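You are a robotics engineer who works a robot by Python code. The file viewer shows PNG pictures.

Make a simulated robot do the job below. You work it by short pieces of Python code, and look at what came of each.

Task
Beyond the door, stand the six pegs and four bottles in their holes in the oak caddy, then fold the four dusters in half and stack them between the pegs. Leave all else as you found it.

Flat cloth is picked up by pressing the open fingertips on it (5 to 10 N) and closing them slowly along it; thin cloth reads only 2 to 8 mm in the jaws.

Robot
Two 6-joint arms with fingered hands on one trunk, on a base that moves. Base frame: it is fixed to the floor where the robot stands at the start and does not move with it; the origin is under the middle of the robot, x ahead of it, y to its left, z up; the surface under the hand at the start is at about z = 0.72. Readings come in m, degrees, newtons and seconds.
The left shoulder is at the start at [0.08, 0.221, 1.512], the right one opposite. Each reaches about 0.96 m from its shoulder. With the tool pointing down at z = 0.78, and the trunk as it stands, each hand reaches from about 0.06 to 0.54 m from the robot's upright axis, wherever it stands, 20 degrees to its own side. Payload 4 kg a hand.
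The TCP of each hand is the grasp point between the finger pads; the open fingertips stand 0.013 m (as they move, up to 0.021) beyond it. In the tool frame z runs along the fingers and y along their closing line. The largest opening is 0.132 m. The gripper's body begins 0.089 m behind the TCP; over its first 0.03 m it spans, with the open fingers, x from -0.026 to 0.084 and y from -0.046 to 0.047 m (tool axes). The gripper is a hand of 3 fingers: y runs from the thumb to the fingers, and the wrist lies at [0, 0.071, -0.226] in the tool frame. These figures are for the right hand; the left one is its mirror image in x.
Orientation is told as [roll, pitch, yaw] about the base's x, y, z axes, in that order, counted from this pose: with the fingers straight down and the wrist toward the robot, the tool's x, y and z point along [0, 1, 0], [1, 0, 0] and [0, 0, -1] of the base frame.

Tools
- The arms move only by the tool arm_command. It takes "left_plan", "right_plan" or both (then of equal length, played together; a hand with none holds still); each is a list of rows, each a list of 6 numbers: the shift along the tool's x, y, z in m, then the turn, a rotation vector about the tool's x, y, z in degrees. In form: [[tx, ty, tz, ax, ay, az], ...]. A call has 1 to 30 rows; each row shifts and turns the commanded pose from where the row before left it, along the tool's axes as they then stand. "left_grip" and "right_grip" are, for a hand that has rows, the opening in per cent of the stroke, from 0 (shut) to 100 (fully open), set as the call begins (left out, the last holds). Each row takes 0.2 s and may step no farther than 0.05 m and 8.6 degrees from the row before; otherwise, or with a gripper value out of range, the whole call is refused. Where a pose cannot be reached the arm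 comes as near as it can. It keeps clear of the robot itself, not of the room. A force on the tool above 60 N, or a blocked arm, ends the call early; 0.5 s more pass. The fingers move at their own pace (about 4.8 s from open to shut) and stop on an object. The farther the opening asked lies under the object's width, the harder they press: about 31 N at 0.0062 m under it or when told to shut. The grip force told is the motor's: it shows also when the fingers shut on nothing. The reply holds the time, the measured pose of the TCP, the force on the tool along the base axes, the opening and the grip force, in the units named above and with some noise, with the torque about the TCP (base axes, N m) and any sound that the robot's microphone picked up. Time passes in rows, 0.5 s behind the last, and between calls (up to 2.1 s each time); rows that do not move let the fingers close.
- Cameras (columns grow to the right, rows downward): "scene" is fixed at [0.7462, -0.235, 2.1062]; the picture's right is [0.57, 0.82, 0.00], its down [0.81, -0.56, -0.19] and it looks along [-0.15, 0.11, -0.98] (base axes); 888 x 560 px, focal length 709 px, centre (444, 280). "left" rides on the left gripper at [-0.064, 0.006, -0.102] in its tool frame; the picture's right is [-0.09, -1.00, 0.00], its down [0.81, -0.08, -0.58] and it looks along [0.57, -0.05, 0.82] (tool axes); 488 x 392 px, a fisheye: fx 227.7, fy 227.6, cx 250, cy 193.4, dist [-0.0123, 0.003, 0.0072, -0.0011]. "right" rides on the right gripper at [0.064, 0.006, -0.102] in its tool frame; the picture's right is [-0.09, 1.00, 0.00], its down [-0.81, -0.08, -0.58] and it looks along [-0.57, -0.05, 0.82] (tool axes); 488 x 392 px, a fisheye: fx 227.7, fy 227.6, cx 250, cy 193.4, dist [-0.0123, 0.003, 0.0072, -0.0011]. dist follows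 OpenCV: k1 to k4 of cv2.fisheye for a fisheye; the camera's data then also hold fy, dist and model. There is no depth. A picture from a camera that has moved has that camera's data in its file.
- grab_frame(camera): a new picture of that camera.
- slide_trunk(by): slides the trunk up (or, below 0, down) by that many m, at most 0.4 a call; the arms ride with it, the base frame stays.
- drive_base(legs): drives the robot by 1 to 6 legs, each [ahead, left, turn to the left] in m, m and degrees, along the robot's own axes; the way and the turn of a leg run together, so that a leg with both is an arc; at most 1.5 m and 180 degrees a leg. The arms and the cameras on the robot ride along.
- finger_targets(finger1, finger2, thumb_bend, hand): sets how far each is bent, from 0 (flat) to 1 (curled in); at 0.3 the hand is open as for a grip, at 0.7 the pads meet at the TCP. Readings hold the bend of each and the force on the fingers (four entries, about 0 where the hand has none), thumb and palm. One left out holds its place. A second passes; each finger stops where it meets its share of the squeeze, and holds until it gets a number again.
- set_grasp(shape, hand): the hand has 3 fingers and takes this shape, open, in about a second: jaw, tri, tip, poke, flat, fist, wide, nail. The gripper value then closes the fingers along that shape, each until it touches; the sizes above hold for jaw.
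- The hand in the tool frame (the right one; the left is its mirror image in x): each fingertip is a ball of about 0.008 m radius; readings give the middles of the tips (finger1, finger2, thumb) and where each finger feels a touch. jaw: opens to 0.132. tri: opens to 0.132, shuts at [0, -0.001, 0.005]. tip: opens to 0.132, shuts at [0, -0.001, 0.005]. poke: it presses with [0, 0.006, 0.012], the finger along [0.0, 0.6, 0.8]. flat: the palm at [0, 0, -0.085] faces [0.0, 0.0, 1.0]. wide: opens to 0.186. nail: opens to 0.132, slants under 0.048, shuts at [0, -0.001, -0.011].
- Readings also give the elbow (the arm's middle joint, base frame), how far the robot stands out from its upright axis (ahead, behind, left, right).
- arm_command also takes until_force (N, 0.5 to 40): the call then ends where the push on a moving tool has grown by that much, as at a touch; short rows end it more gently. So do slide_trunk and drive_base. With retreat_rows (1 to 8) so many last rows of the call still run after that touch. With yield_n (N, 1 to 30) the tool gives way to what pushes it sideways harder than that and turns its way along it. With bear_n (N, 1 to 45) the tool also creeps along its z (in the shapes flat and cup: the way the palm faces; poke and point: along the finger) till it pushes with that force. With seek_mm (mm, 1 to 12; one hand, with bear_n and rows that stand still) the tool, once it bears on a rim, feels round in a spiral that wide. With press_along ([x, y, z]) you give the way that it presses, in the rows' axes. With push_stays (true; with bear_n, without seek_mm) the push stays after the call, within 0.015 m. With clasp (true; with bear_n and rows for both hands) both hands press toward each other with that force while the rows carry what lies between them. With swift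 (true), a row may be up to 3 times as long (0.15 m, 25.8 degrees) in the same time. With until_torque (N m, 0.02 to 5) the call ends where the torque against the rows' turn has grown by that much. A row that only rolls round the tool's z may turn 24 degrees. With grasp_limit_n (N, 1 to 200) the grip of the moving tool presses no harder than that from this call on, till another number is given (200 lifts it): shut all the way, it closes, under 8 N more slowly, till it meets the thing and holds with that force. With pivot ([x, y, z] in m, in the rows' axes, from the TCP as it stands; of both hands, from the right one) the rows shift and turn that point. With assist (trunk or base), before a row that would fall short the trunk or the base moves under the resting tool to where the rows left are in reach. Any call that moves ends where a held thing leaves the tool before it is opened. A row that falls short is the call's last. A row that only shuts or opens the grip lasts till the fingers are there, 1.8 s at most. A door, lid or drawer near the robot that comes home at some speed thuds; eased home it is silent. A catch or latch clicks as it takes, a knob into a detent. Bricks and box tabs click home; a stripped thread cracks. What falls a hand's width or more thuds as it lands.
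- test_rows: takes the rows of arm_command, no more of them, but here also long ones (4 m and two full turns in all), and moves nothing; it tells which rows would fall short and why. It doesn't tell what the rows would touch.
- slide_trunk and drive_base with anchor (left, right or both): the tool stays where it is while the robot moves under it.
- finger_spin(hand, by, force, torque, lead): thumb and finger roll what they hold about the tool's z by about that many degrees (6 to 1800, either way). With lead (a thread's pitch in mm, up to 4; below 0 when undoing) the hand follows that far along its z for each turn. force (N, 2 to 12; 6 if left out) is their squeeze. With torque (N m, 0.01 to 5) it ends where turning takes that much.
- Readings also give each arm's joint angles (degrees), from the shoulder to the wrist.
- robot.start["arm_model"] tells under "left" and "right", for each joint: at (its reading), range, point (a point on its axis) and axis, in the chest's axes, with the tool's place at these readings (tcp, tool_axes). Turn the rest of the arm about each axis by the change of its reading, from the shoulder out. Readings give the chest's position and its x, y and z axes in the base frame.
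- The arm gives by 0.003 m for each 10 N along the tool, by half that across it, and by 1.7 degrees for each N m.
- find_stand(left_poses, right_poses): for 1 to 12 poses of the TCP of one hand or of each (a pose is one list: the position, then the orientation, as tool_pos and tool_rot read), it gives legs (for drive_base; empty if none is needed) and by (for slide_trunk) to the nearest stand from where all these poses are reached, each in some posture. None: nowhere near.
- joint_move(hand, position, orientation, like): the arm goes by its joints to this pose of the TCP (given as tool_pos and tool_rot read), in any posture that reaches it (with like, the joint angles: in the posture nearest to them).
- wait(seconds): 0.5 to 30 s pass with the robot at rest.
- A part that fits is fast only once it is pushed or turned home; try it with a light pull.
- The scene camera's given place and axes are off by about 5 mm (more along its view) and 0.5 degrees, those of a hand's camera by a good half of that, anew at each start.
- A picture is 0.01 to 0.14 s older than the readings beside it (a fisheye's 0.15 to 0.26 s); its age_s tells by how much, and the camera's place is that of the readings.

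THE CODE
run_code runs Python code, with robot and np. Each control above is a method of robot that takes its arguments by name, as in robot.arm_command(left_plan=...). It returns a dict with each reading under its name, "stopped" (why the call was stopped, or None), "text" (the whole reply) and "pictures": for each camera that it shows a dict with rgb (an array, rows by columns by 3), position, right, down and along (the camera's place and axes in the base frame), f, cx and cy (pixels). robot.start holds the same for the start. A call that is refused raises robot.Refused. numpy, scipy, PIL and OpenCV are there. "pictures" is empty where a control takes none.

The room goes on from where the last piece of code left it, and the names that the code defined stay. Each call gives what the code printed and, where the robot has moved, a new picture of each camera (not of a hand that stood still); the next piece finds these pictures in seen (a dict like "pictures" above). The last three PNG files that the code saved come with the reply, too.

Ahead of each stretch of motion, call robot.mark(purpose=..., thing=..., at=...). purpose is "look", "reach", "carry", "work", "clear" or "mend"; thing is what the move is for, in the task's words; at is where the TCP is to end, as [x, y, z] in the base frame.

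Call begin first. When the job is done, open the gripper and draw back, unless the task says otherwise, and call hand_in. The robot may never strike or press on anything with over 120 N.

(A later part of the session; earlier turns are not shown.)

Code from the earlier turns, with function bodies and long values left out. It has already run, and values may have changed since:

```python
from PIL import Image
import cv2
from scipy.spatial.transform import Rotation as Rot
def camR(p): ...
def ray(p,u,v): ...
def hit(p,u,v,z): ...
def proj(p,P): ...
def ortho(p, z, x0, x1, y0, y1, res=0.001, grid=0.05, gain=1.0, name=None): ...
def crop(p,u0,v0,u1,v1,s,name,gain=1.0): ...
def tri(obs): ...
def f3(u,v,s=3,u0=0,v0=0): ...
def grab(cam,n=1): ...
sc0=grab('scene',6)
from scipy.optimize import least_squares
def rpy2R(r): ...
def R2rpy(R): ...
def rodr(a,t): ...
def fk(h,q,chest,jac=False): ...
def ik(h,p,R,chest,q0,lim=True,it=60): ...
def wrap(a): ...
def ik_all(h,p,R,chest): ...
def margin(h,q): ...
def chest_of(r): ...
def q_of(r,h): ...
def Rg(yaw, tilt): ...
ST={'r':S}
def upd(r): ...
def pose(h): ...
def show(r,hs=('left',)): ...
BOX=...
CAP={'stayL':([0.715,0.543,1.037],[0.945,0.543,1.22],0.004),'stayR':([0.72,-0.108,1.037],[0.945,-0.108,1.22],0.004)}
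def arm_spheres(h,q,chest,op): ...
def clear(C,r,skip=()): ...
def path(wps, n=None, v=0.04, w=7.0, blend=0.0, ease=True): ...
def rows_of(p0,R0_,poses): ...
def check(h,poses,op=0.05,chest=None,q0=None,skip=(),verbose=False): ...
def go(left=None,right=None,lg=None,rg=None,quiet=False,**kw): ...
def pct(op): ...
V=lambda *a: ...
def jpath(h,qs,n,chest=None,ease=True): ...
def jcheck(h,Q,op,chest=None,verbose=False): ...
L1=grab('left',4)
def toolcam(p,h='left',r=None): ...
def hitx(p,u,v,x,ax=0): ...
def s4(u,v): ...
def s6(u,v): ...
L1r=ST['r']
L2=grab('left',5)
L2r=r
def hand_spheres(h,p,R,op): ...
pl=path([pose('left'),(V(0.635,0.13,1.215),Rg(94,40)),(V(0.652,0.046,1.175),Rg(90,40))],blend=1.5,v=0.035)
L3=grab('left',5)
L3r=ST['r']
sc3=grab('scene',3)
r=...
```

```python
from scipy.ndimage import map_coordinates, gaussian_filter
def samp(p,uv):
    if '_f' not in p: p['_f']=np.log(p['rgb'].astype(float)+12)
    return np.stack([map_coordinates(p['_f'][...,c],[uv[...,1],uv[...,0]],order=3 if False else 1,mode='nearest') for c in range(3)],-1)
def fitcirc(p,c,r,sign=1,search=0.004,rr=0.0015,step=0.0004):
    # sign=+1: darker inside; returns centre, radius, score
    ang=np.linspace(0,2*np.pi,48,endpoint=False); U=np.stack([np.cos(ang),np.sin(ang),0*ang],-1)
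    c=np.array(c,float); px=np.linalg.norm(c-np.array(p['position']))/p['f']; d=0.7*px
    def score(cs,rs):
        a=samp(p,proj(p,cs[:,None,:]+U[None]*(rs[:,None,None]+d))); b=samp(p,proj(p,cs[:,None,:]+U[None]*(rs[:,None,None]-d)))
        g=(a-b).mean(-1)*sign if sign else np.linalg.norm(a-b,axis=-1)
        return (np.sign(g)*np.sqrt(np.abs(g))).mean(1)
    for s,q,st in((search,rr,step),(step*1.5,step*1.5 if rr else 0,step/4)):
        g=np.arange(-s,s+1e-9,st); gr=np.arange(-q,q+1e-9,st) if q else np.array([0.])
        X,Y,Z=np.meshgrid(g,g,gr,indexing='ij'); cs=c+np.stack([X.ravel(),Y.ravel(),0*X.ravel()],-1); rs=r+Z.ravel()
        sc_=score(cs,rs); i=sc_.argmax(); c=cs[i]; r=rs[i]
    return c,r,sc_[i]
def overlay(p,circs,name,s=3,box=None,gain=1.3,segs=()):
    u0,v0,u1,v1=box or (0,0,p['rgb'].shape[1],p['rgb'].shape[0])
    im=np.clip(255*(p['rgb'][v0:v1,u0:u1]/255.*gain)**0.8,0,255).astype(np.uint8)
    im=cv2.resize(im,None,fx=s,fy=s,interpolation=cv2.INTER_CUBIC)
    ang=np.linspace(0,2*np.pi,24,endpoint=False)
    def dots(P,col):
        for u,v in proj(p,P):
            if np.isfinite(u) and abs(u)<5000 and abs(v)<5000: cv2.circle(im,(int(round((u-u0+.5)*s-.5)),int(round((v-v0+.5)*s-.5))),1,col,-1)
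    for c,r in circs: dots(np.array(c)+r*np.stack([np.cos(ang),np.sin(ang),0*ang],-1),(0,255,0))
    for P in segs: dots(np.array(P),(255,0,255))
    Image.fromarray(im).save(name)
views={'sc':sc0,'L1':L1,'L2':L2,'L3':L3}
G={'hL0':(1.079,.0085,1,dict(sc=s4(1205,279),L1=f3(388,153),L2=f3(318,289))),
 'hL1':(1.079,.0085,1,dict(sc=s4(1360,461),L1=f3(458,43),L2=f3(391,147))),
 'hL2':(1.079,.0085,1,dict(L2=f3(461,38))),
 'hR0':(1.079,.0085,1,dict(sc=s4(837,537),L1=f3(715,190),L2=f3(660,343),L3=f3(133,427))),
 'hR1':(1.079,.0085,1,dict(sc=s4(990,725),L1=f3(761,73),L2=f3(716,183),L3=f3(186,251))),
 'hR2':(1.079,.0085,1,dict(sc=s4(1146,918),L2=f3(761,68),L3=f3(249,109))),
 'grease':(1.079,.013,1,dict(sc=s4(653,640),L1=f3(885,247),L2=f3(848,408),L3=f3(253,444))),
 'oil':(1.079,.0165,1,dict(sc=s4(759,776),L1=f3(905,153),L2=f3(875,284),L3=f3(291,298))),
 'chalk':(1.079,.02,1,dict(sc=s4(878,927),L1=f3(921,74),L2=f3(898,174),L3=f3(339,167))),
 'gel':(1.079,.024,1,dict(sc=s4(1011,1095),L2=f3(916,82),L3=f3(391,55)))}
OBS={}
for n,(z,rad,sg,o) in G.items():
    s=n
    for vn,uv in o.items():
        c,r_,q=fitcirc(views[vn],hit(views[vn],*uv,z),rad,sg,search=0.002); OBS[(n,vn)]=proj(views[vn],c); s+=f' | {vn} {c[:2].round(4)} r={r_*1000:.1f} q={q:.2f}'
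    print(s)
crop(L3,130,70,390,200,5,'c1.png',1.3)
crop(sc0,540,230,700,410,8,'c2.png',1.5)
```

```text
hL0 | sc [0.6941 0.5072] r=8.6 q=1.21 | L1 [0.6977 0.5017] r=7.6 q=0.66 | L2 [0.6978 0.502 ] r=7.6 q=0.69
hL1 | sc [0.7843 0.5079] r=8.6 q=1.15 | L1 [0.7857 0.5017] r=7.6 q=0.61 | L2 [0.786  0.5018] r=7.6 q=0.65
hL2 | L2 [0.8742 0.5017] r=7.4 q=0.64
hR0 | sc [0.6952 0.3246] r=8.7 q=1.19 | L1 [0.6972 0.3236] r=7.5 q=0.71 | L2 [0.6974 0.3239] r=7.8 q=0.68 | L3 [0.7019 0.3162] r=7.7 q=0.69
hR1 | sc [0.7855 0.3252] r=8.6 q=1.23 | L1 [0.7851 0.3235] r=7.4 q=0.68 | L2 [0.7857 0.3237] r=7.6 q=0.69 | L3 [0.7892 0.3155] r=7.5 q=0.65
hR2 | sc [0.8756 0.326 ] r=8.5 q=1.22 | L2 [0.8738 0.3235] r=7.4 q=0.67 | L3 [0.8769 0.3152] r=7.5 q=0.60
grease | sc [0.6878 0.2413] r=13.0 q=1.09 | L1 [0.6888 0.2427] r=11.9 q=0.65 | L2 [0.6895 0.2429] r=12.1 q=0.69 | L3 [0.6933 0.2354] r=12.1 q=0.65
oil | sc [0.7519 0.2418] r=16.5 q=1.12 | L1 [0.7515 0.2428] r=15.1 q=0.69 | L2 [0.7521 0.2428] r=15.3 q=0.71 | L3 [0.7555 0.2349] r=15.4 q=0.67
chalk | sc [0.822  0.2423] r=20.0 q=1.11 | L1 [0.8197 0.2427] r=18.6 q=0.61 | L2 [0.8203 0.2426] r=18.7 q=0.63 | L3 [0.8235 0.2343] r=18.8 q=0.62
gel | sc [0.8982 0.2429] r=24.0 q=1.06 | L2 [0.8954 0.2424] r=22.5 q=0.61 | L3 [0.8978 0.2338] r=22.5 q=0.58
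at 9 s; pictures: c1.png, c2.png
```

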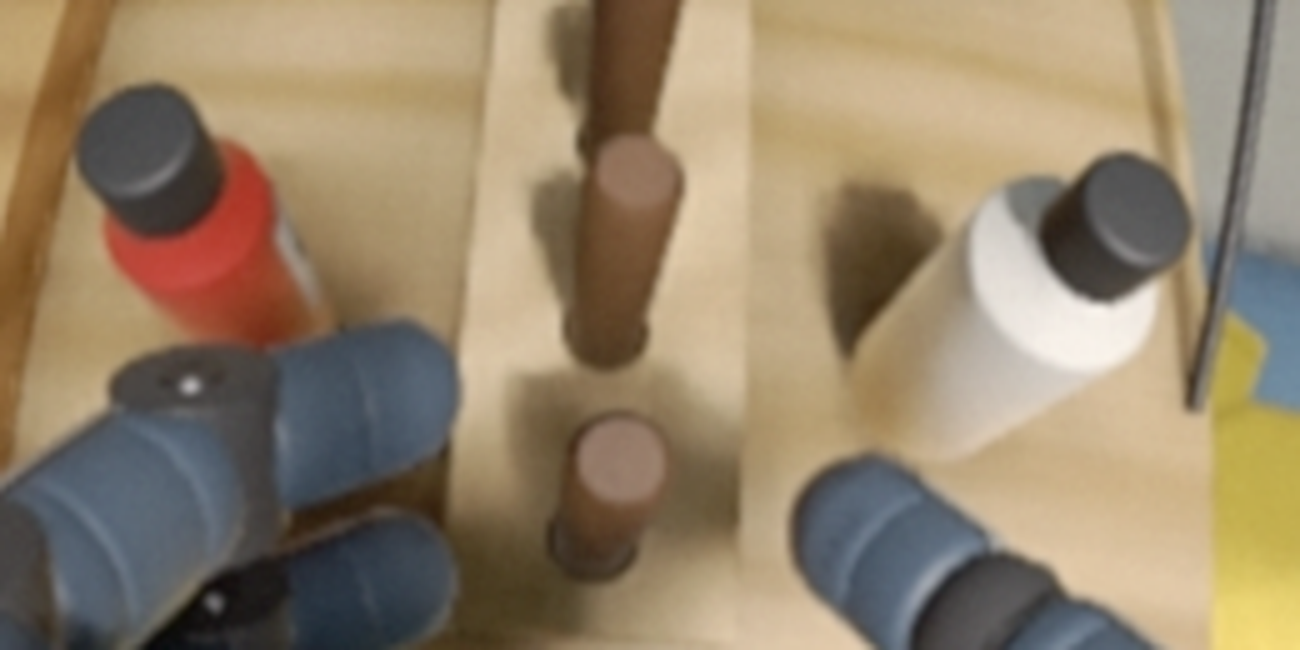

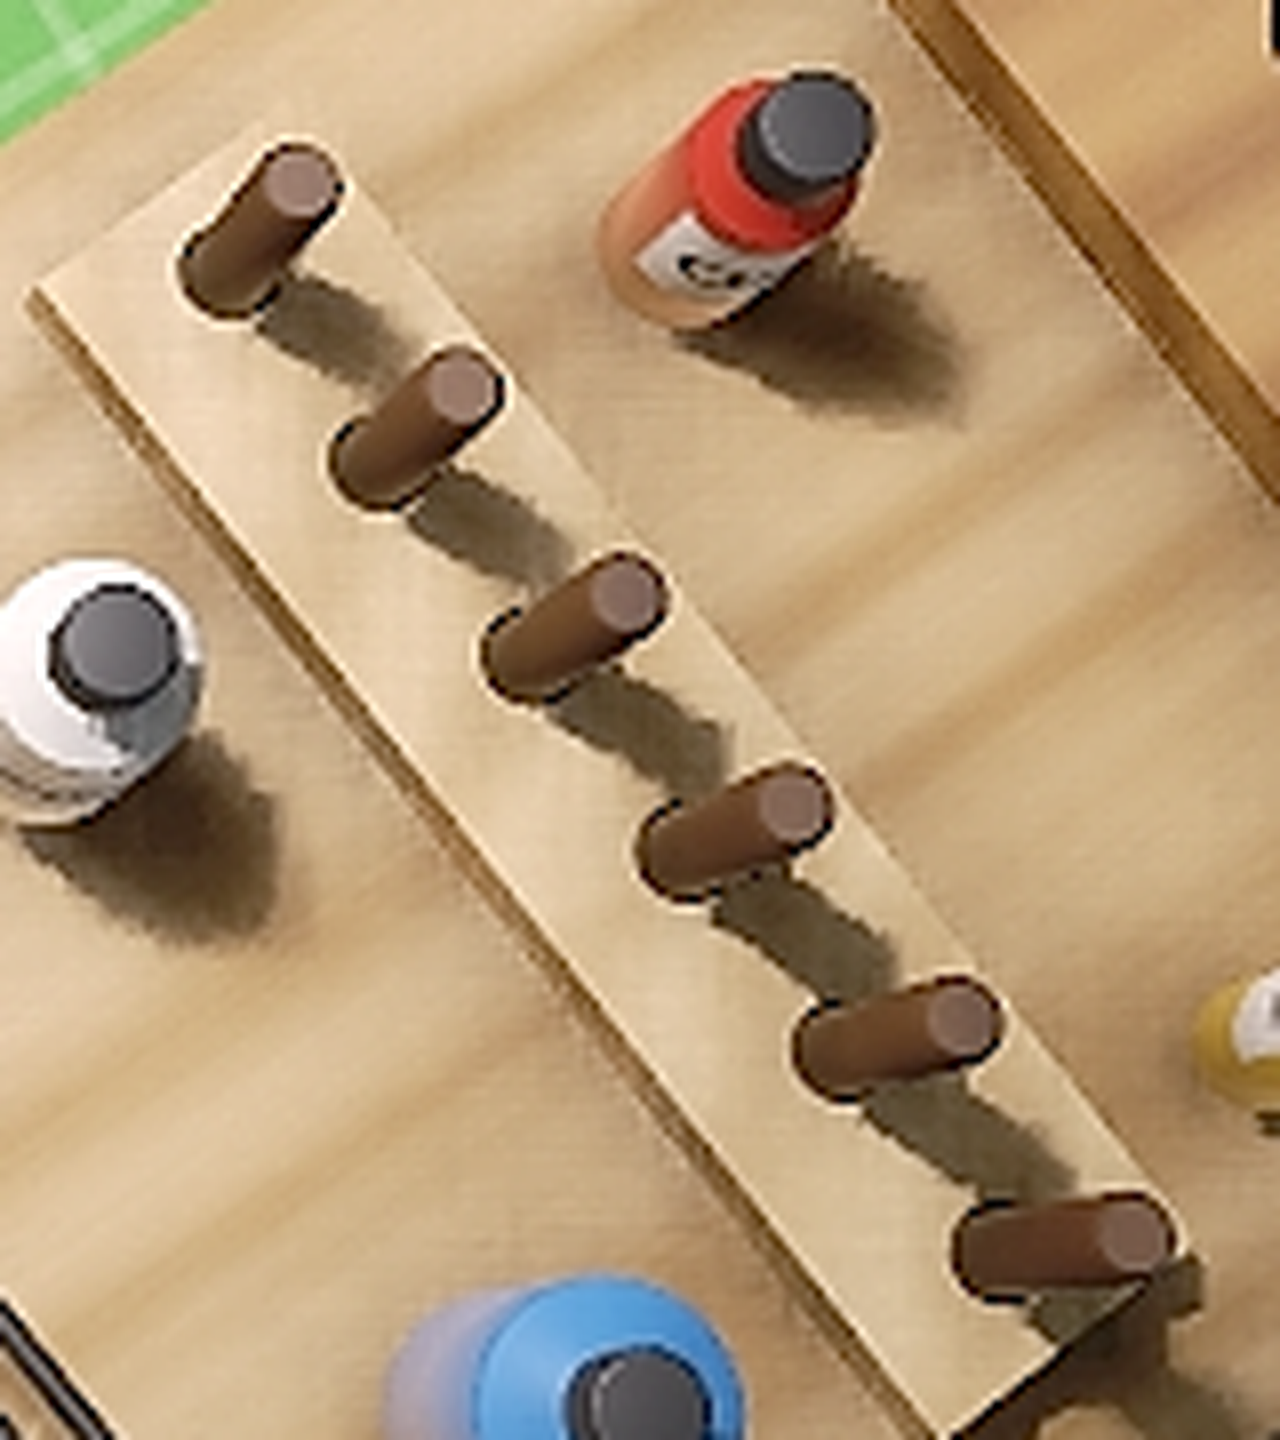

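```python
def s8(u,v): return f3(u,v,8,540,230)
def l5(u,v): return f3(u,v,5,130,70)
for i,uv in enumerate([(301,183),(462,385),(626,594),(791,805),(962,1017),(1133,1236)]): OBS[(f'p{i}','sc')]=np.array(s8(*uv))
for n,vn,uv in (('p0','L3',l5(621,459)),('p1','L3',l5(638,170)),('p2','L3',f3(780,179)),('p3','L3',f3(785,74)),
   ('p0','L1',f3(1316,381)),('p1','L1',f3(1304,299)),('p2','L1',f3(1293,229)),('p5','L1',f3(1256,67)),
   ('p0','L2',f3(1309,562)),('p1','L2',f3(1311,461)),('p2','L2',f3(1307,369)),('p3','L2',f3(1300,289)),('p4','L2',f3(1286,218)),('p5','L2',f3(1274,157)),
   ('red','sc',s8(815,128)),('red','L3',l5(138,142)),('red','L1',f3(1197,222)),('red','L2',f3(1200,394)),
   ('white','sc',s8(119,645)),('white','L3',l5(1136,210)),('white','L1',f3(1409,353)),('white','L2',f3(1416,507)),
   ('yellow','sc',s6(1205,812)),('yellow','L1',f3(1163,14)),('yellow','L2',f3(1177,97)),('blue','sc',s6(603,1116)),('blue','L2',f3(1407,250))):
    OBS[(n,vn)]=np.array(uv)
VR={'L1':L1r,'L2':L2r,'L3':L3r}
TIPS=[('left',L3r,0,f3(621,447),f3(585,559,5,480,120)),('left',L3r,1,f3(622,559),f3(536,520,5,480,120)),('left',L3r,2,f3(908,526),f3(411,656,5,480,120))]
def corr(p,d,local):
    q=dict(p); Rc=camR(p); U,_,Vt=np.linalg.svd(Rc); Rc=U@Vt
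    q['position']=np.array(p['position'])+Rc@d[:3]; Rn=Rc@Rot.from_rotvec(d[3:6]).as_matrix()
    q['right'],q['down'],q['along']=Rn.T; return q
def bundle(verbose=True):
    global DS,DL,PT
    names=sorted({n for n,_ in OBS}); vs=[v for v in views if v!='sc']
    X0=[]
    for n in names:
        o=[(views[v],*uv) for (m,v),uv in OBS.items() if m==n]
        X0.append(tri(o)[0] if len(o)>1 else hit(*o[0],1.075))
    holes=[i for i,n in enumerate(names) if n in G]; pegs=[i for i,n in enumerate(names) if n[0]=='p' and n[1].isdigit()]
    nv=len(vs)
    def res(x,rep=False):
        ds,dl=x[:6],x[6:12]; dv=x[12:12+6*nv].reshape(nv,6); X=x[12+6*nv:].reshape(-1,3)
        cams={'sc':corr(sc0,ds,0)}
        for k,v in enumerate(vs): cams[v]=corr(views[v],dl+dv[k],1)
        out=[ds[:3]/V(.005,.005,.008),ds[3:]/np.radians(.5),dl[:3]/.003,dl[3:]/np.radians(.3),dv[:,:3].ravel()/.0005,dv[:,3:].ravel()/np.radians(.07)]
        for (n,v),uv in OBS.items():
            e=proj(cams[v],X[names.index(n)])-uv; sg=0.25 if n in G else (0.3 if v=='sc' else 0.8)
            out.append(e/sg)
            if rep and np.abs(e/sg).max()>2: print('  big',n,v,e.round(2))
        for h,rr,i,uvh,uvs in TIPS:
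            P=np.array(rr[h+'_tool_pos'])+rpy2R(rr[h+'_tool_rot'])@np.array(rr[h+'_fingertips'][i])
            e1=proj(corr(L3,dl,1),P)-uvh; e2=proj(cams['sc'],P)-uvs; out+=[e1/1.0,e2/0.7]
            if rep: print('  tip',e1.round(1),e2.round(1))
        out+=[(X[holes,2]-X[holes,2].mean())/.0002,(X[pegs,2]-X[pegs,2].mean())/.0003]
        return np.concatenate(out)
    s=least_squares(res,np.r_[np.zeros(12+6*nv),np.ravel(X0)],loss='soft_l1',x_scale=0.001)
    DS,DL=s.x[:6],s.x[6:12]; PT=dict(zip(names,s.x[12+6*nv:].reshape(-1,3)))
    res(s.x,verbose)
    print('DS',(DS[:3]*1000).round(1),np.degrees(DS[3:]).round(2),'DL',(DL[:3]*1000).round(1),np.degrees(DL[3:]).round(2),'cost',round(s.cost,1))
    if verbose:
        print((s.x[12:12+6*nv].reshape(nv,6)*V(1000,1000,1000,57.3,57.3,57.3)).round(2))
        for n in names: print(n,PT[n].round(4))
bundle()
```

```text
tip [ 1.9 -2.1] [0.4 1.3]
  tip [-0.9  0.2] [ 0.1 -0. ]
  tip [-0.6  1.2] [-0.9 -1.7]
DS [-0.3 -1.7 -0. ] [-0.16  0.02  0.47] DL [-2.   2.7  0.5] [ 0.07  0.   -0.13] cost 19.7
[[-0.1   0.42 -0.19 -0.   -0.01  0.02]
 [ 0.27 -1.49  0.13  0.02 -0.    0.03]
 [-0.11  0.2   0.05 -0.01  0.02 -0.13]]
blue [ 0.8701 -0.0397  1.1563]
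chalk [0.8265 0.2435 1.0706]
gel [0.9034 0.2433 1.0707]
grease [0.6915 0.2436 1.0707]
hL0 [0.6999 0.5107 1.0707]
hL1 [0.7907 0.5107 1.0706]
hL2 [0.8816 0.5108 1.0707]
hR0 [0.6997 0.327  1.0707]
hR1 [0.7905 0.3271 1.0707]
hR2 [0.8812 0.3271 1.0707]
oil [0.756  0.2436 1.0706]
p0 [0.6703 0.0439 1.1366]
p1 [0.7154 0.0452 1.1366]
p2 [0.7607 0.0462 1.1365]
p3 [0.8061 0.0471 1.1366]
p4 [0.8515 0.0488 1.1366]
p5 [0.8972 0.0496 1.1366]
red [0.7142 0.1212 1.1438]
white [ 0.718  -0.033   1.1465]
yellow [0.8969 0.1179 1.1372]
at 9 s; pictures: none, as the robot has not moved
```

```python
def cl(p): return corr(p,DL,1)
def cs(p): return corr(p,DS,0)
def look(n=4,scene=True):
    L=cl(grab('left',n)); return (L,cs(grab('scene',n))) if scene else L
def tcp_for(P,R,dz=0.0045): return np.array(P)-dz*R[:,2]
ZG=1.1176
Rp=Rg(90,40); T=tcp_for([*PT['p0'][:2],ZG],Rp)
pl=path([pose('left'),(T+V(-0.002,0,0.02),Rp),(T,Rp)],v=0.02,blend=0.7)
check('left',pl,0.037)
robot.mark(purpose='reach',thing='first peg',at=T.tolist())
go(left=pl); print(T)
A,As=look()
r=upd(robot.arm_command(left_plan=[[0]*6],left_grip=0,grasp_limit_n=14)); print(r['text'])
B,Bs=look()
crop(A,170,100,340,240,6,'c1.png',1.3);crop(B,170,100,340,240,6,'c2.png',1.3);crop(Bs,520,200,640,320,8,'c3.png',1.6)
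```

```text
left: n=4 ik_err=0.0000 jmargin=23 maxjstep=3 clear=(np.float64(0.034), 'red', 13, 3) qend=[-16.   4. 119.  29. -77.  97.]
t=10.5 stop=None
 left: p=[0.6678, 0.0441, 1.1212] rot=[-40.1, 0.1, 90.0] F=[1.2, 0.6, 3.1] open=0.0371 gf=0.1 q=[-16.0, 4.0, 119.0, 29.0, -76.0, 97.0]
[0.66743433 0.0439371  1.1210472 ]
t: 12.5
left_tool_pos: [0.6673, 0.0442, 1.121]
left_tool_rot: [-40.0, 0.1, 90.0]
left_force: [0.8, 0.9, 2.8]
left_mean force: [1.12, 0.6, 3.01]
left_moment: [0.07, 0.4, -0.09]
left_opening: 0.0117
left_finger_force: 13.9
left_shape: jaw
left_bend: [0.67, 0.67, 0.68]
left_finger forces: [5.4, 7.6, 0.1, 0.0, 11.6, 0.0]
left_fingertips: [[-0.0125, 0.0136, 0.0034], [0.0118, 0.0136, 0.0048], [0.0, -0.0104, 0.0032]]
left_touch: [[-0.0083, 0.0101, 0.0024], [0.0094, 0.009, 0.0066], [-0.0003, -0.0041, 0.0032]]
left_joint angles: [-16.4, 3.8, 0.0, 119.2, 29.4, -76.6, 97.0]
left_elbow: [0.225, 0.203, 1.14]
right_tool_pos: [0.4041, -0.4203, 0.9196]
right_tool_rot: [0.2, 0.0, 89.9]
right_force: [-0.2, -0.3, 0.0]
right_mean force: [-0.24, -0.28, 0.04]
right_moment: [0.07, -0.03, 0.01]
right_opening: 0.0597
right_finger_force: 0.0
right_shape: jaw
right_bend: [0.52, 0.52, 0.52]
right_finger forces: [0.1, 0.0, 0.0, 0.0, 0.0, 0.0]
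right_fingertips: [[0.0124, 0.038, 0.0049], [-0.0116, 0.0385, 0.0051], [0.0001, -0.0391, 0.004]]
right_joint angles: [28.1, -16.9, 0.0, 113.9, 144.6, 78.2, 63.4]
right_elbow: [0.1, -0.187, 1.142]
left joints allow a turn about the tool's z of: [60.0, -60.0]
trunk travel left (down, up): [-0.764, 0.076]
robot x, y, heading: [0.0846, 0.0014, -0.2]
stands out: [0.61, 0.29, 0.31, 0.49]
chest position: [0.0868, -0.0006, 1.5114]
chest axes: [[1.0, -0.0018, -0.0013], [0.0018, 1.0, 0.0004], [0.0013, -0.0004, 1.0]]
at 13 s; pictures: scene, left, c1.png, c2.png, c3.png
```

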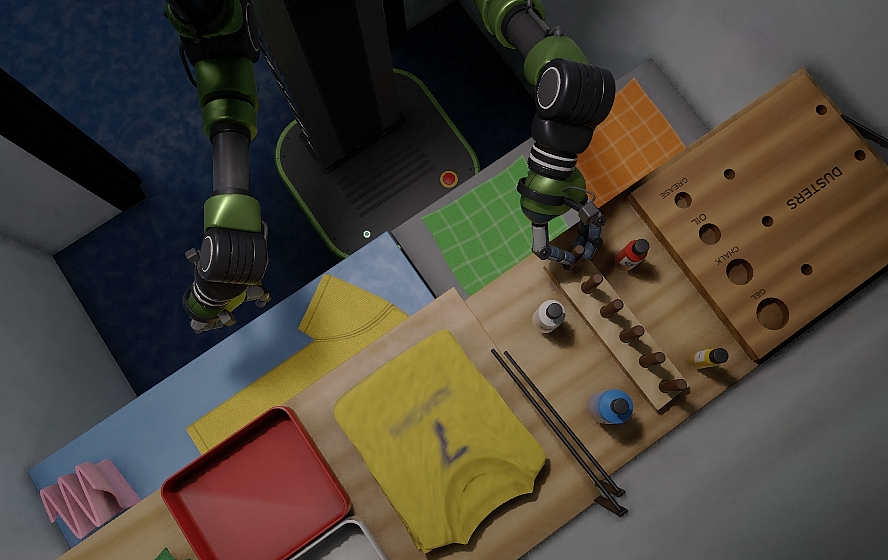

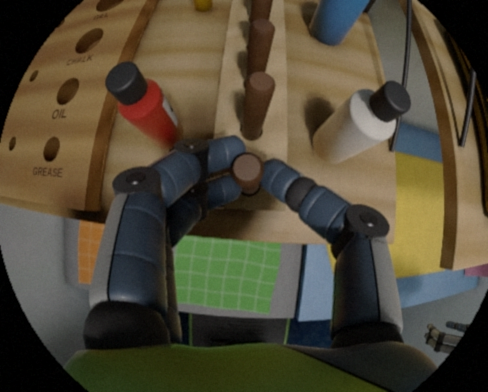

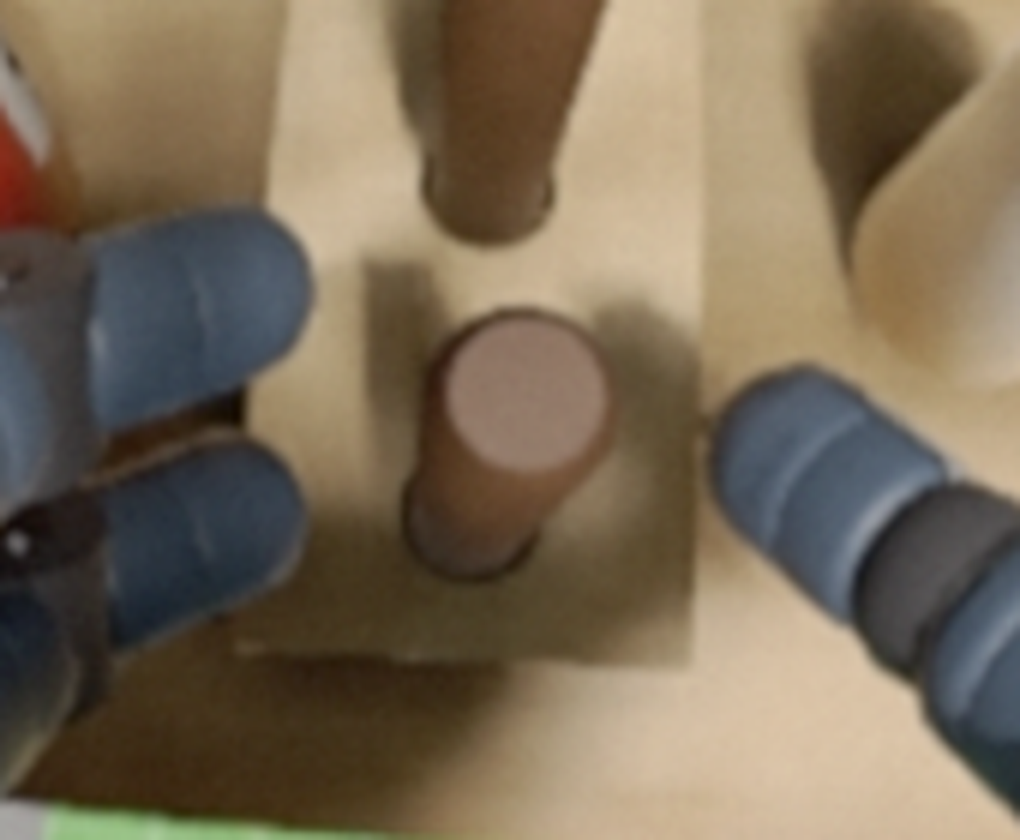

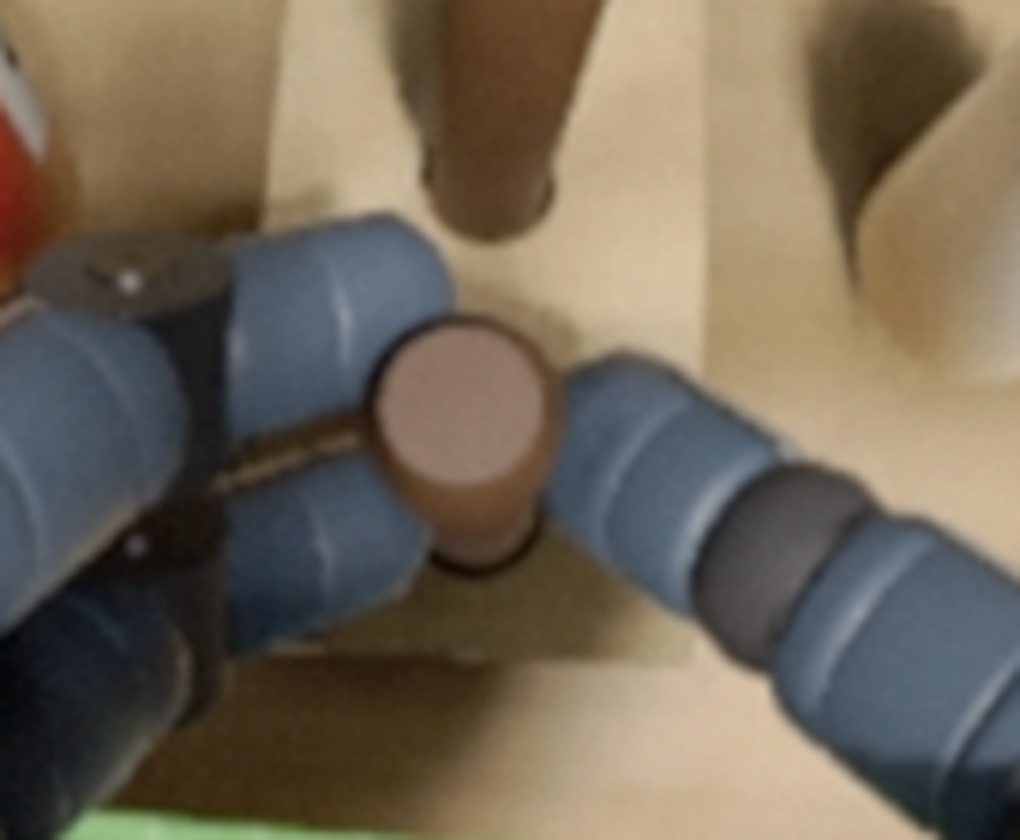

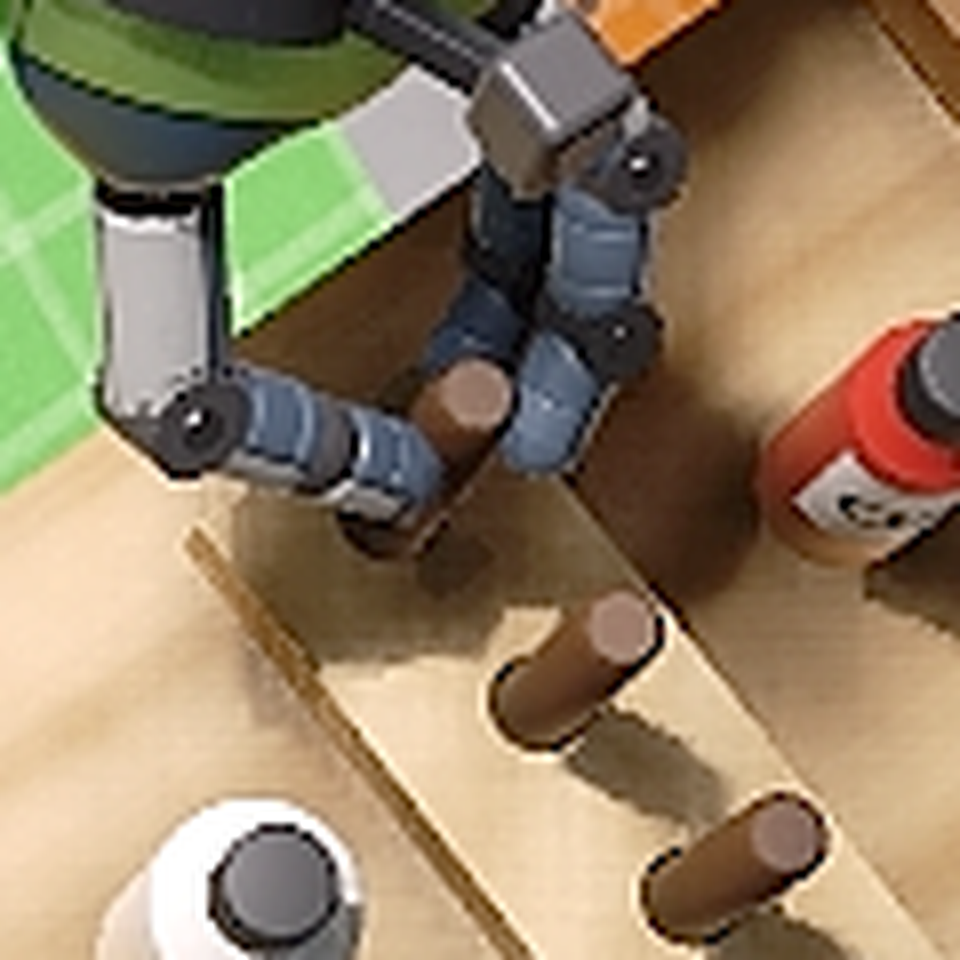

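```python
def align(a,b):
    a=a/np.linalg.norm(a); b=b/np.linalg.norm(b); v=np.cross(a,b); s=np.linalg.norm(v)
    return np.eye(3) if s<1e-9 else Rot.from_rotvec(v/s*np.arctan2(s,a@b)).as_matrix()
def place_pose(Bt,At,yaw,tilt,P):
    R=Rg(yaw,tilt); R=align(R@At,V(0,0,1))@R
    return np.array(P)-R@Bt,R
top=hit(B,*f3(460,404,6,170,100),1.1366); top0=hit(A,*f3(527,395,6,170,100),1.1366); hole=hit(B,*f3(472,513,6,170,100),1.063)
print(top.round(4),top0.round(4),hole.round(4))
p,R=pose('left'); ax=top-V(*top0[:2],1.058); ax/=np.linalg.norm(ax); print(ax)
PL=0.085
Bt=R.T@(top-ax*PL-p); At=R.T@ax
ZC=1.0707
Tp,Rq=place_pose(Bt,At,95,40,PT['hR2']+V(0,0,0.014))
pl=path([(p,R),(p+ax*0.03,R),(p+V(0.005,0.02,0.105),R),(V(0.74,0.17,1.232),Rq),(Tp+V(-0.02,-0.025,0.05),Rq),(Tp,Rq)],v=0.033,blend=0.6)
check('left',pl,0.015)
print([ (pp+RR@Bt).round(3).tolist() for pp,RR in pl])
robot.mark(purpose='carry',thing='first peg',at=Tp.round(3).tolist())
r=go(left=pl); print(Tp,R2rpy(Rq),r['left_touch'])
B,Bs=look()
def cyl(b,a,L,rad): 
    u=np.cross(a,[1,0,0]);u/=np.linalg.norm(u);w=np.cross(a,u);an=np.linspace(0,2*np.pi,24,endpoint=False)[:,None]
    return [b+a*s+rad*(np.cos(an)*u+np.sin(an)*w) for s in(0,L)]
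def viewpeg(B,Bs,Bt,At,L,rad,hole,hr,w=60,ws=45):
    p,R=pose('left'); b=p+R@Bt; a=R@At
    u,v=proj(B,b+a*L*0.5).astype(int); overlay(B,[(hole,hr)],'c1.png',8,(u-w,v-w,u+w,v+w),segs=cyl(b,a,L,rad))
    u2,v2=proj(Bs,b+a*L*0.3).astype(int); u2=min(u2,888-ws); overlay(Bs,[(hole,hr)],'c2.png',10,(u2-ws,v2-ws,u2+ws,v2+ws),segs=cyl(b,a,L,rad),gain=2)
    print('boxes',(u-w,v-w),(u2-ws,v2-ws))
viewpeg(B,Bs,Bt,At,PL,0.0073,PT['hR2'],0.0083)
```

```text
[0.6685 0.0491 1.1366] [0.6701 0.0439 1.1366] [0.6696 0.0444 1.063 ]
[-0.02129108  0.06633233  0.9975704 ]
left: n=16 ik_err=0.0000 jmargin=18 maxjstep=6 clear=(np.float64(0.041), 'wallF', 15, 15) qend=[ 15.  38.  75.  43. -84.  71.]
[[0.67, 0.045, 1.067], [0.671, 0.05, 1.098], [0.673, 0.057, 1.129], [0.679, 0.068, 1.153], [0.693, 0.093, 1.158], [0.709, 0.121, 1.16], [0.726, 0.148, 1.161], [0.743, 0.175, 1.162], [0.764, 0.198, 1.158], [0.785, 0.221, 1.153], [0.806, 0.243, 1.148], [0.827, 0.266, 1.143], [0.848, 0.288, 1.138], [0.865, 0.307, 1.124], [0.876, 0.321, 1.098], [0.881, 0.327, 1.085]]
t=16.7 stop=None
 left: p=[0.8802, 0.3235, 1.1534] rot=[-38.8, -3.7, 94.9] F=[1.1, 0.4, 1.7] open=0.0105 gf=13.9 q=[15.0, 37.0, 76.0, 43.0, -85.0, 72.0]
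[0.88006637 0.32311642 1.15382825] [-38.77746578  -3.70337785  94.9604748 ] [[-0.0069, 0.0098, 0.0024], [0.0073, 0.0101, 0.0055], [-0.0001, -0.0027, 0.0029]]
boxes (np.int64(187), np.int64(118)) (np.int64(775), np.int64(218))
at 17 s; pictures: scene, left, c1.png, c2.png
```

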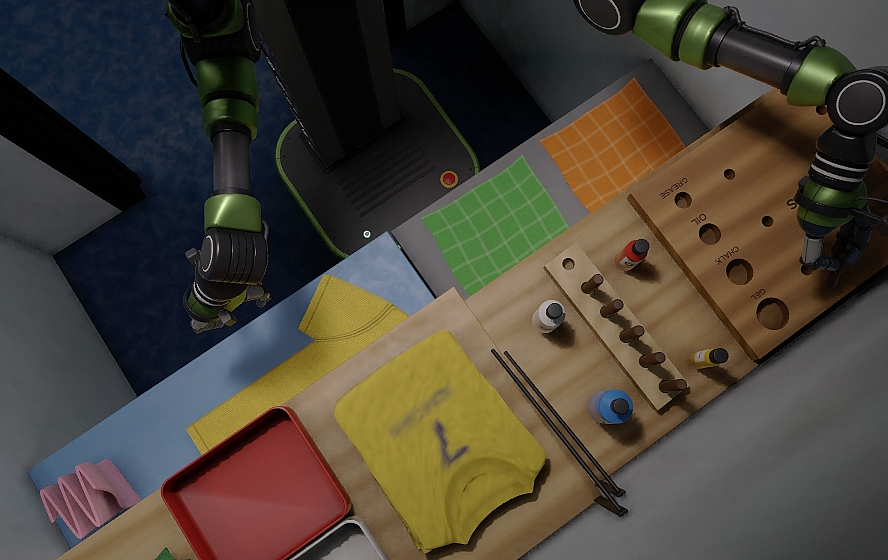

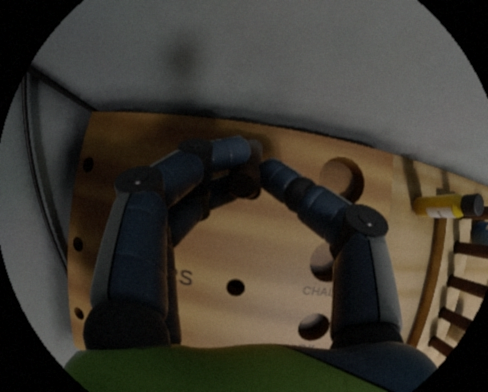

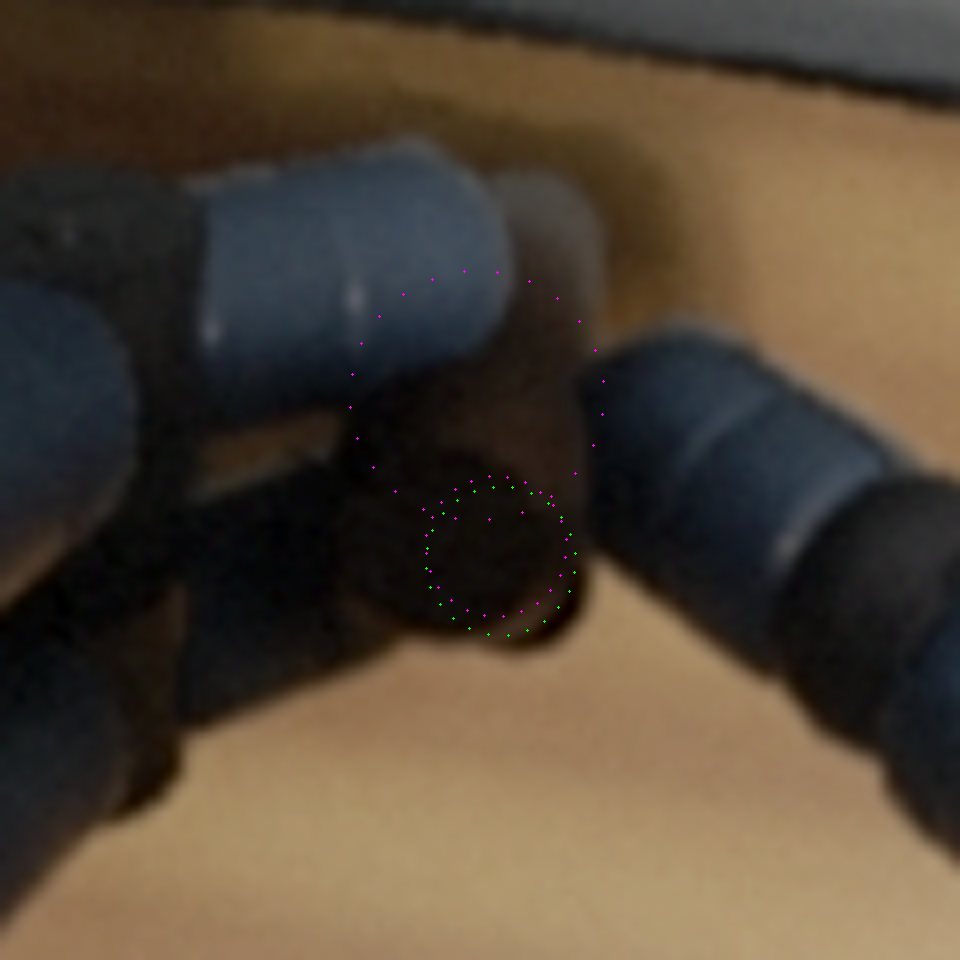

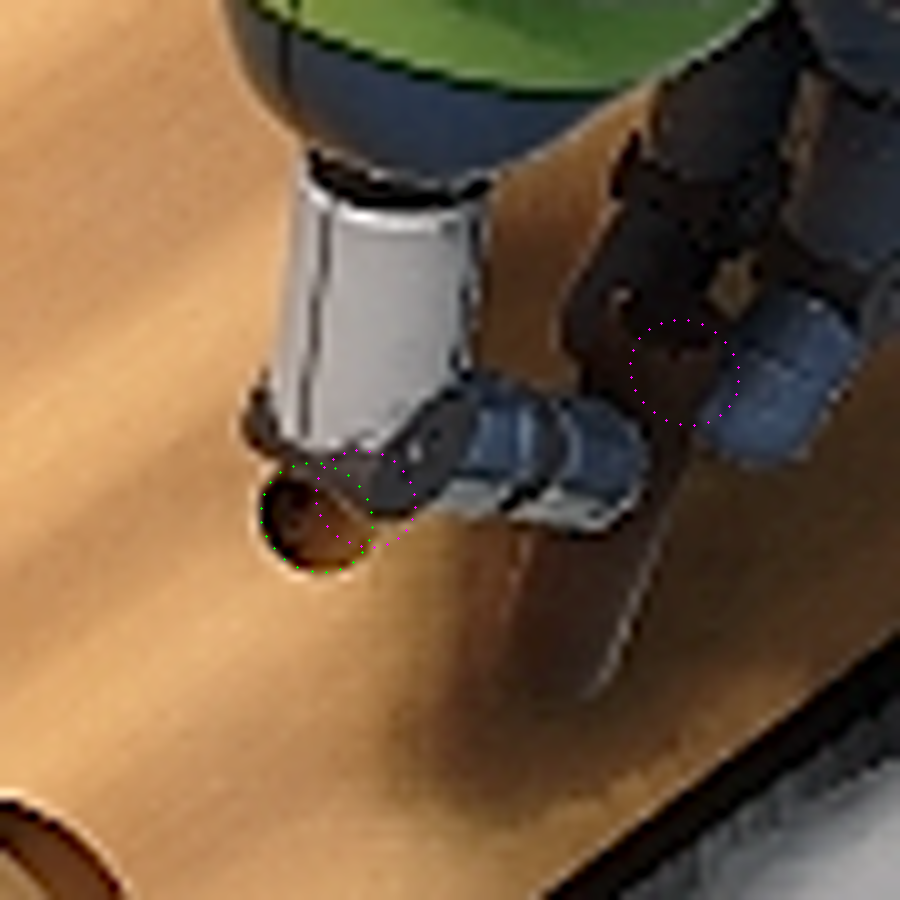

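```python
B,Bs=look(10)
def crop2(p,box,s,name,gain=3,gam=0.6):
    u0,v0,u1,v1=box; im=np.clip(255*(p['rgb'][v0:v1,u0:u1]/255.*gain)**gam,0,255).astype(np.uint8)
    Image.fromarray(cv2.resize(im,None,fx=s,fy=s,interpolation=cv2.INTER_CUBIC)).save(name)
crop2(B,(187,118,307,238),8,'c1.png',4,0.7); crop2(Bs,(795,228,885,318),10,'c2.png',5,0.7)
p,R=pose('left')
b,e=tri([(B,*f3(535,245,8,187,118)),(Bs,*f3(545,660,10,775,218))]); print(b,e,R.T@(b-p))
t,e=tri([(B,*f3(462,520,8,187,118)),(Bs,*f3(665,370,10,775,218))]); print(t,e,R.T@(t-p),np.linalg.norm(t-b), R.T@(t-b)/np.linalg.norm(t-b))
print(ST['r']['left_fingertips'],ST['r']['left_finger forces'])
```

```text
[0.91263134 0.32852761 1.09237857] [array([-0. , -1.2]), array([-0.6, -0.4])] [ 0.01272981 -0.00170347  0.06808622]
[0.87715767 0.32711238 1.16664448] [array([ 1.3, -5.9]), array([-1.4, -1.7])] [-0.00600383  0.0047057  -0.01181235] 0.08231530040730675 [-0.227584    0.07786125 -0.97064059]
[[-0.0122, 0.011, 0.0049], [0.0118, 0.013, 0.004], [0.0, -0.0104, 0.0032]] [6.3, 8.4, 0.0, 0.1, 11.0, 0.0]
at 17 s; pictures: c1.png, c2.png
```

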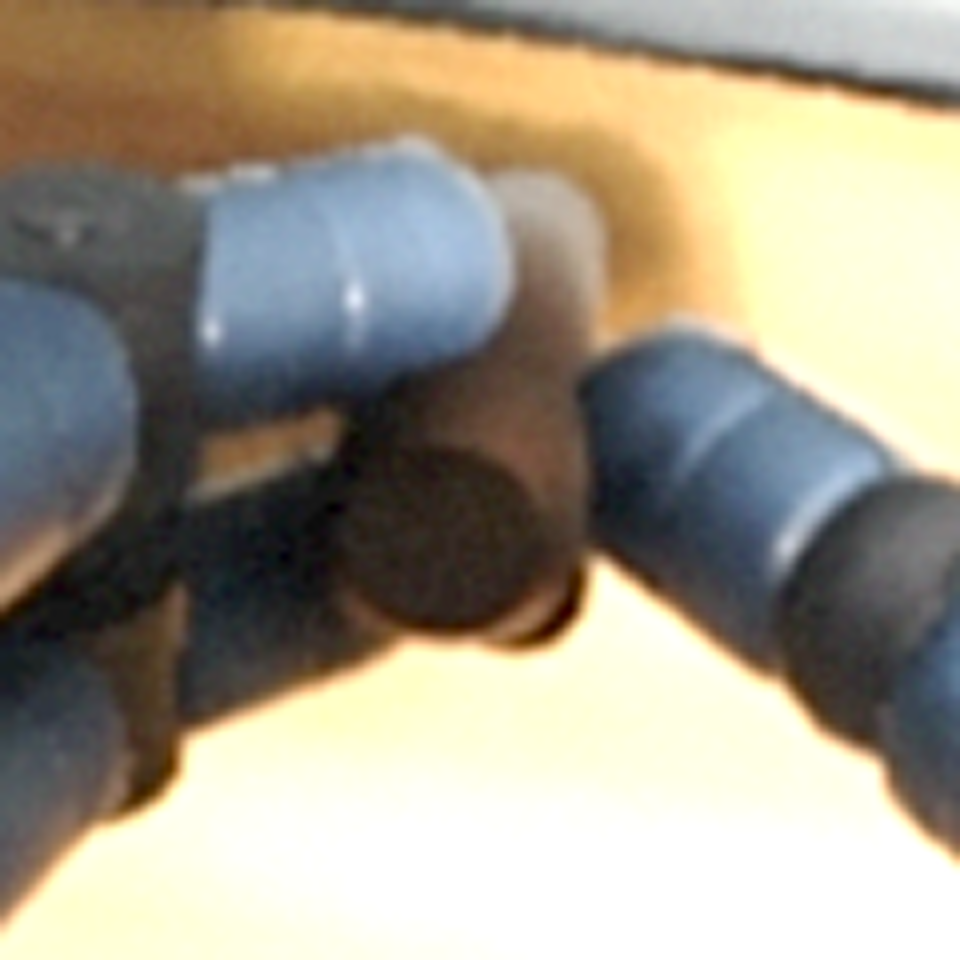

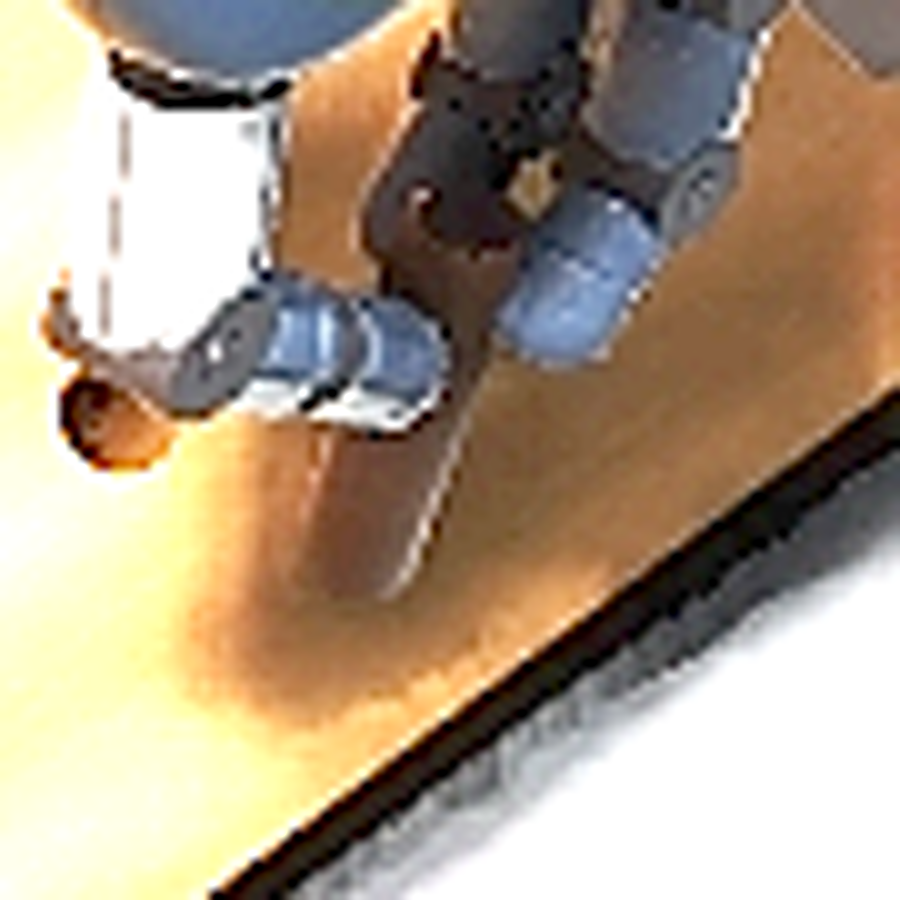

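```python
HR={'hL0':.0082,'hL1':.0082,'hL2':.0082,'hR0':.0082,'hR1':.0082,'hR2':.0082,'grease':.0127,'oil':.016,'chalk':.0195,'gel':.0235}
def holefits(B,names,search=0.004):
    out={}
    for n in names:
        c,r_,q=fitcirc(B,PT[n],HR[n],1,search=search,rr=0.0008); out[n]=(c,r_,q)
        print(n,'d',((c-PT[n])*1000).round(1),'r',round(r_*1000,1),'q',round(q,2))
    return out
L4=grab('left',8); views['L4']=L4
hf=holefits(cl(L4),['hL0','hL1','hL2','hR1','oil'])
for n,(c,_,_) in hf.items(): OBS[(n,'L4')]=proj(cl(L4),c)
views['L5']=corr(A,np.r_[-DL[:3],-DL[3:]],1)
hf=holefits(A,['hR0','hR1','grease','oil','chalk'])
for n,(c,_,_) in hf.items(): OBS[(n,'L5')]=proj(A,c)
OBS[('p0','L5')]=np.array(f3(527,395,6,170,100))
bundle()
crop2(cl(L4),(0,0,488,392),3,'c1.png',2.5,0.8)
```

```text
hL0 d [-1.5 -2.5  0. ] r 7.3 q 0.85
hL1 d [-1.8 -2.9  0. ] r 8.0 q 0.77
hL2 d [-2.2 -2.3  0. ] r 8.5 q 0.63
hR1 d [-1.6 -2.1  0. ] r 7.6 q 1.04
oil d [-0.6 -1.6  0. ] r 15.7 q 0.8
hR0 d [-0.6 -1.   0. ] r 8.0 q 0.66
hR1 d [-1.1 -0.7  0. ] r 7.9 q 0.63
grease d [-0.3 -0.7  0. ] r 12.4 q 0.71
oil d [-0.7 -0.8  0. ] r 15.9 q 0.68
chalk d [-0.9 -0.5  0. ] r 19.4 q 0.62
  tip [ 1.8 -2. ] [0.6 1.5]
  tip [-1.   0.4] [0.3 0.1]
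  tip [-0.7  1.2] [-0.9 -1.5]
DS [ 1.  -1.1  4.9] [-0.08 -0.01  0.5 ] DL [-2.1  2.4  0.6] [-0.04  0.06 -0.04] cost 24.0
[[ 0.13  0.27 -0.04 -0.01  0.02  0.02]
 [ 0.69 -1.37  0.39  0.    0.02  0.01]
 [-0.09  0.39  0.07 -0.01  0.01 -0.23]
 [-0.47 -0.36 -0.    0.02 -0.01  0.04]
 [-0.04  0.23 -0.44  0.   -0.03 -0.01]]
blue [ 0.8686 -0.0394  1.1567]
chalk [0.8253 0.2425 1.0709]
gel [0.9018 0.2423 1.0709]
grease [0.691  0.2427 1.0709]
hL0 [0.6994 0.5086 1.0709]
hL1 [0.7897 0.5084 1.0709]
hL2 [0.88   0.5084 1.0709]
hR0 [0.6992 0.3259 1.0709]
hR1 [0.7893 0.3257 1.071 ]
hR2 [0.8797 0.3257 1.0709]
oil [0.7552 0.2427 1.0708]
p0 [0.6699 0.044  1.1371]
p1 [0.7148 0.0451 1.137 ]
p2 [0.7598 0.0461 1.137 ]
p3 [0.8049 0.0469 1.137 ]
p4 [0.8501 0.0486 1.137 ]
p5 [0.8955 0.0494 1.137 ]
red [0.7136 0.1208 1.144 ]
white [ 0.7173 -0.0327  1.1471]
yellow [0.8953 0.1174 1.1374]
at 17 s; pictures: c1.png
```

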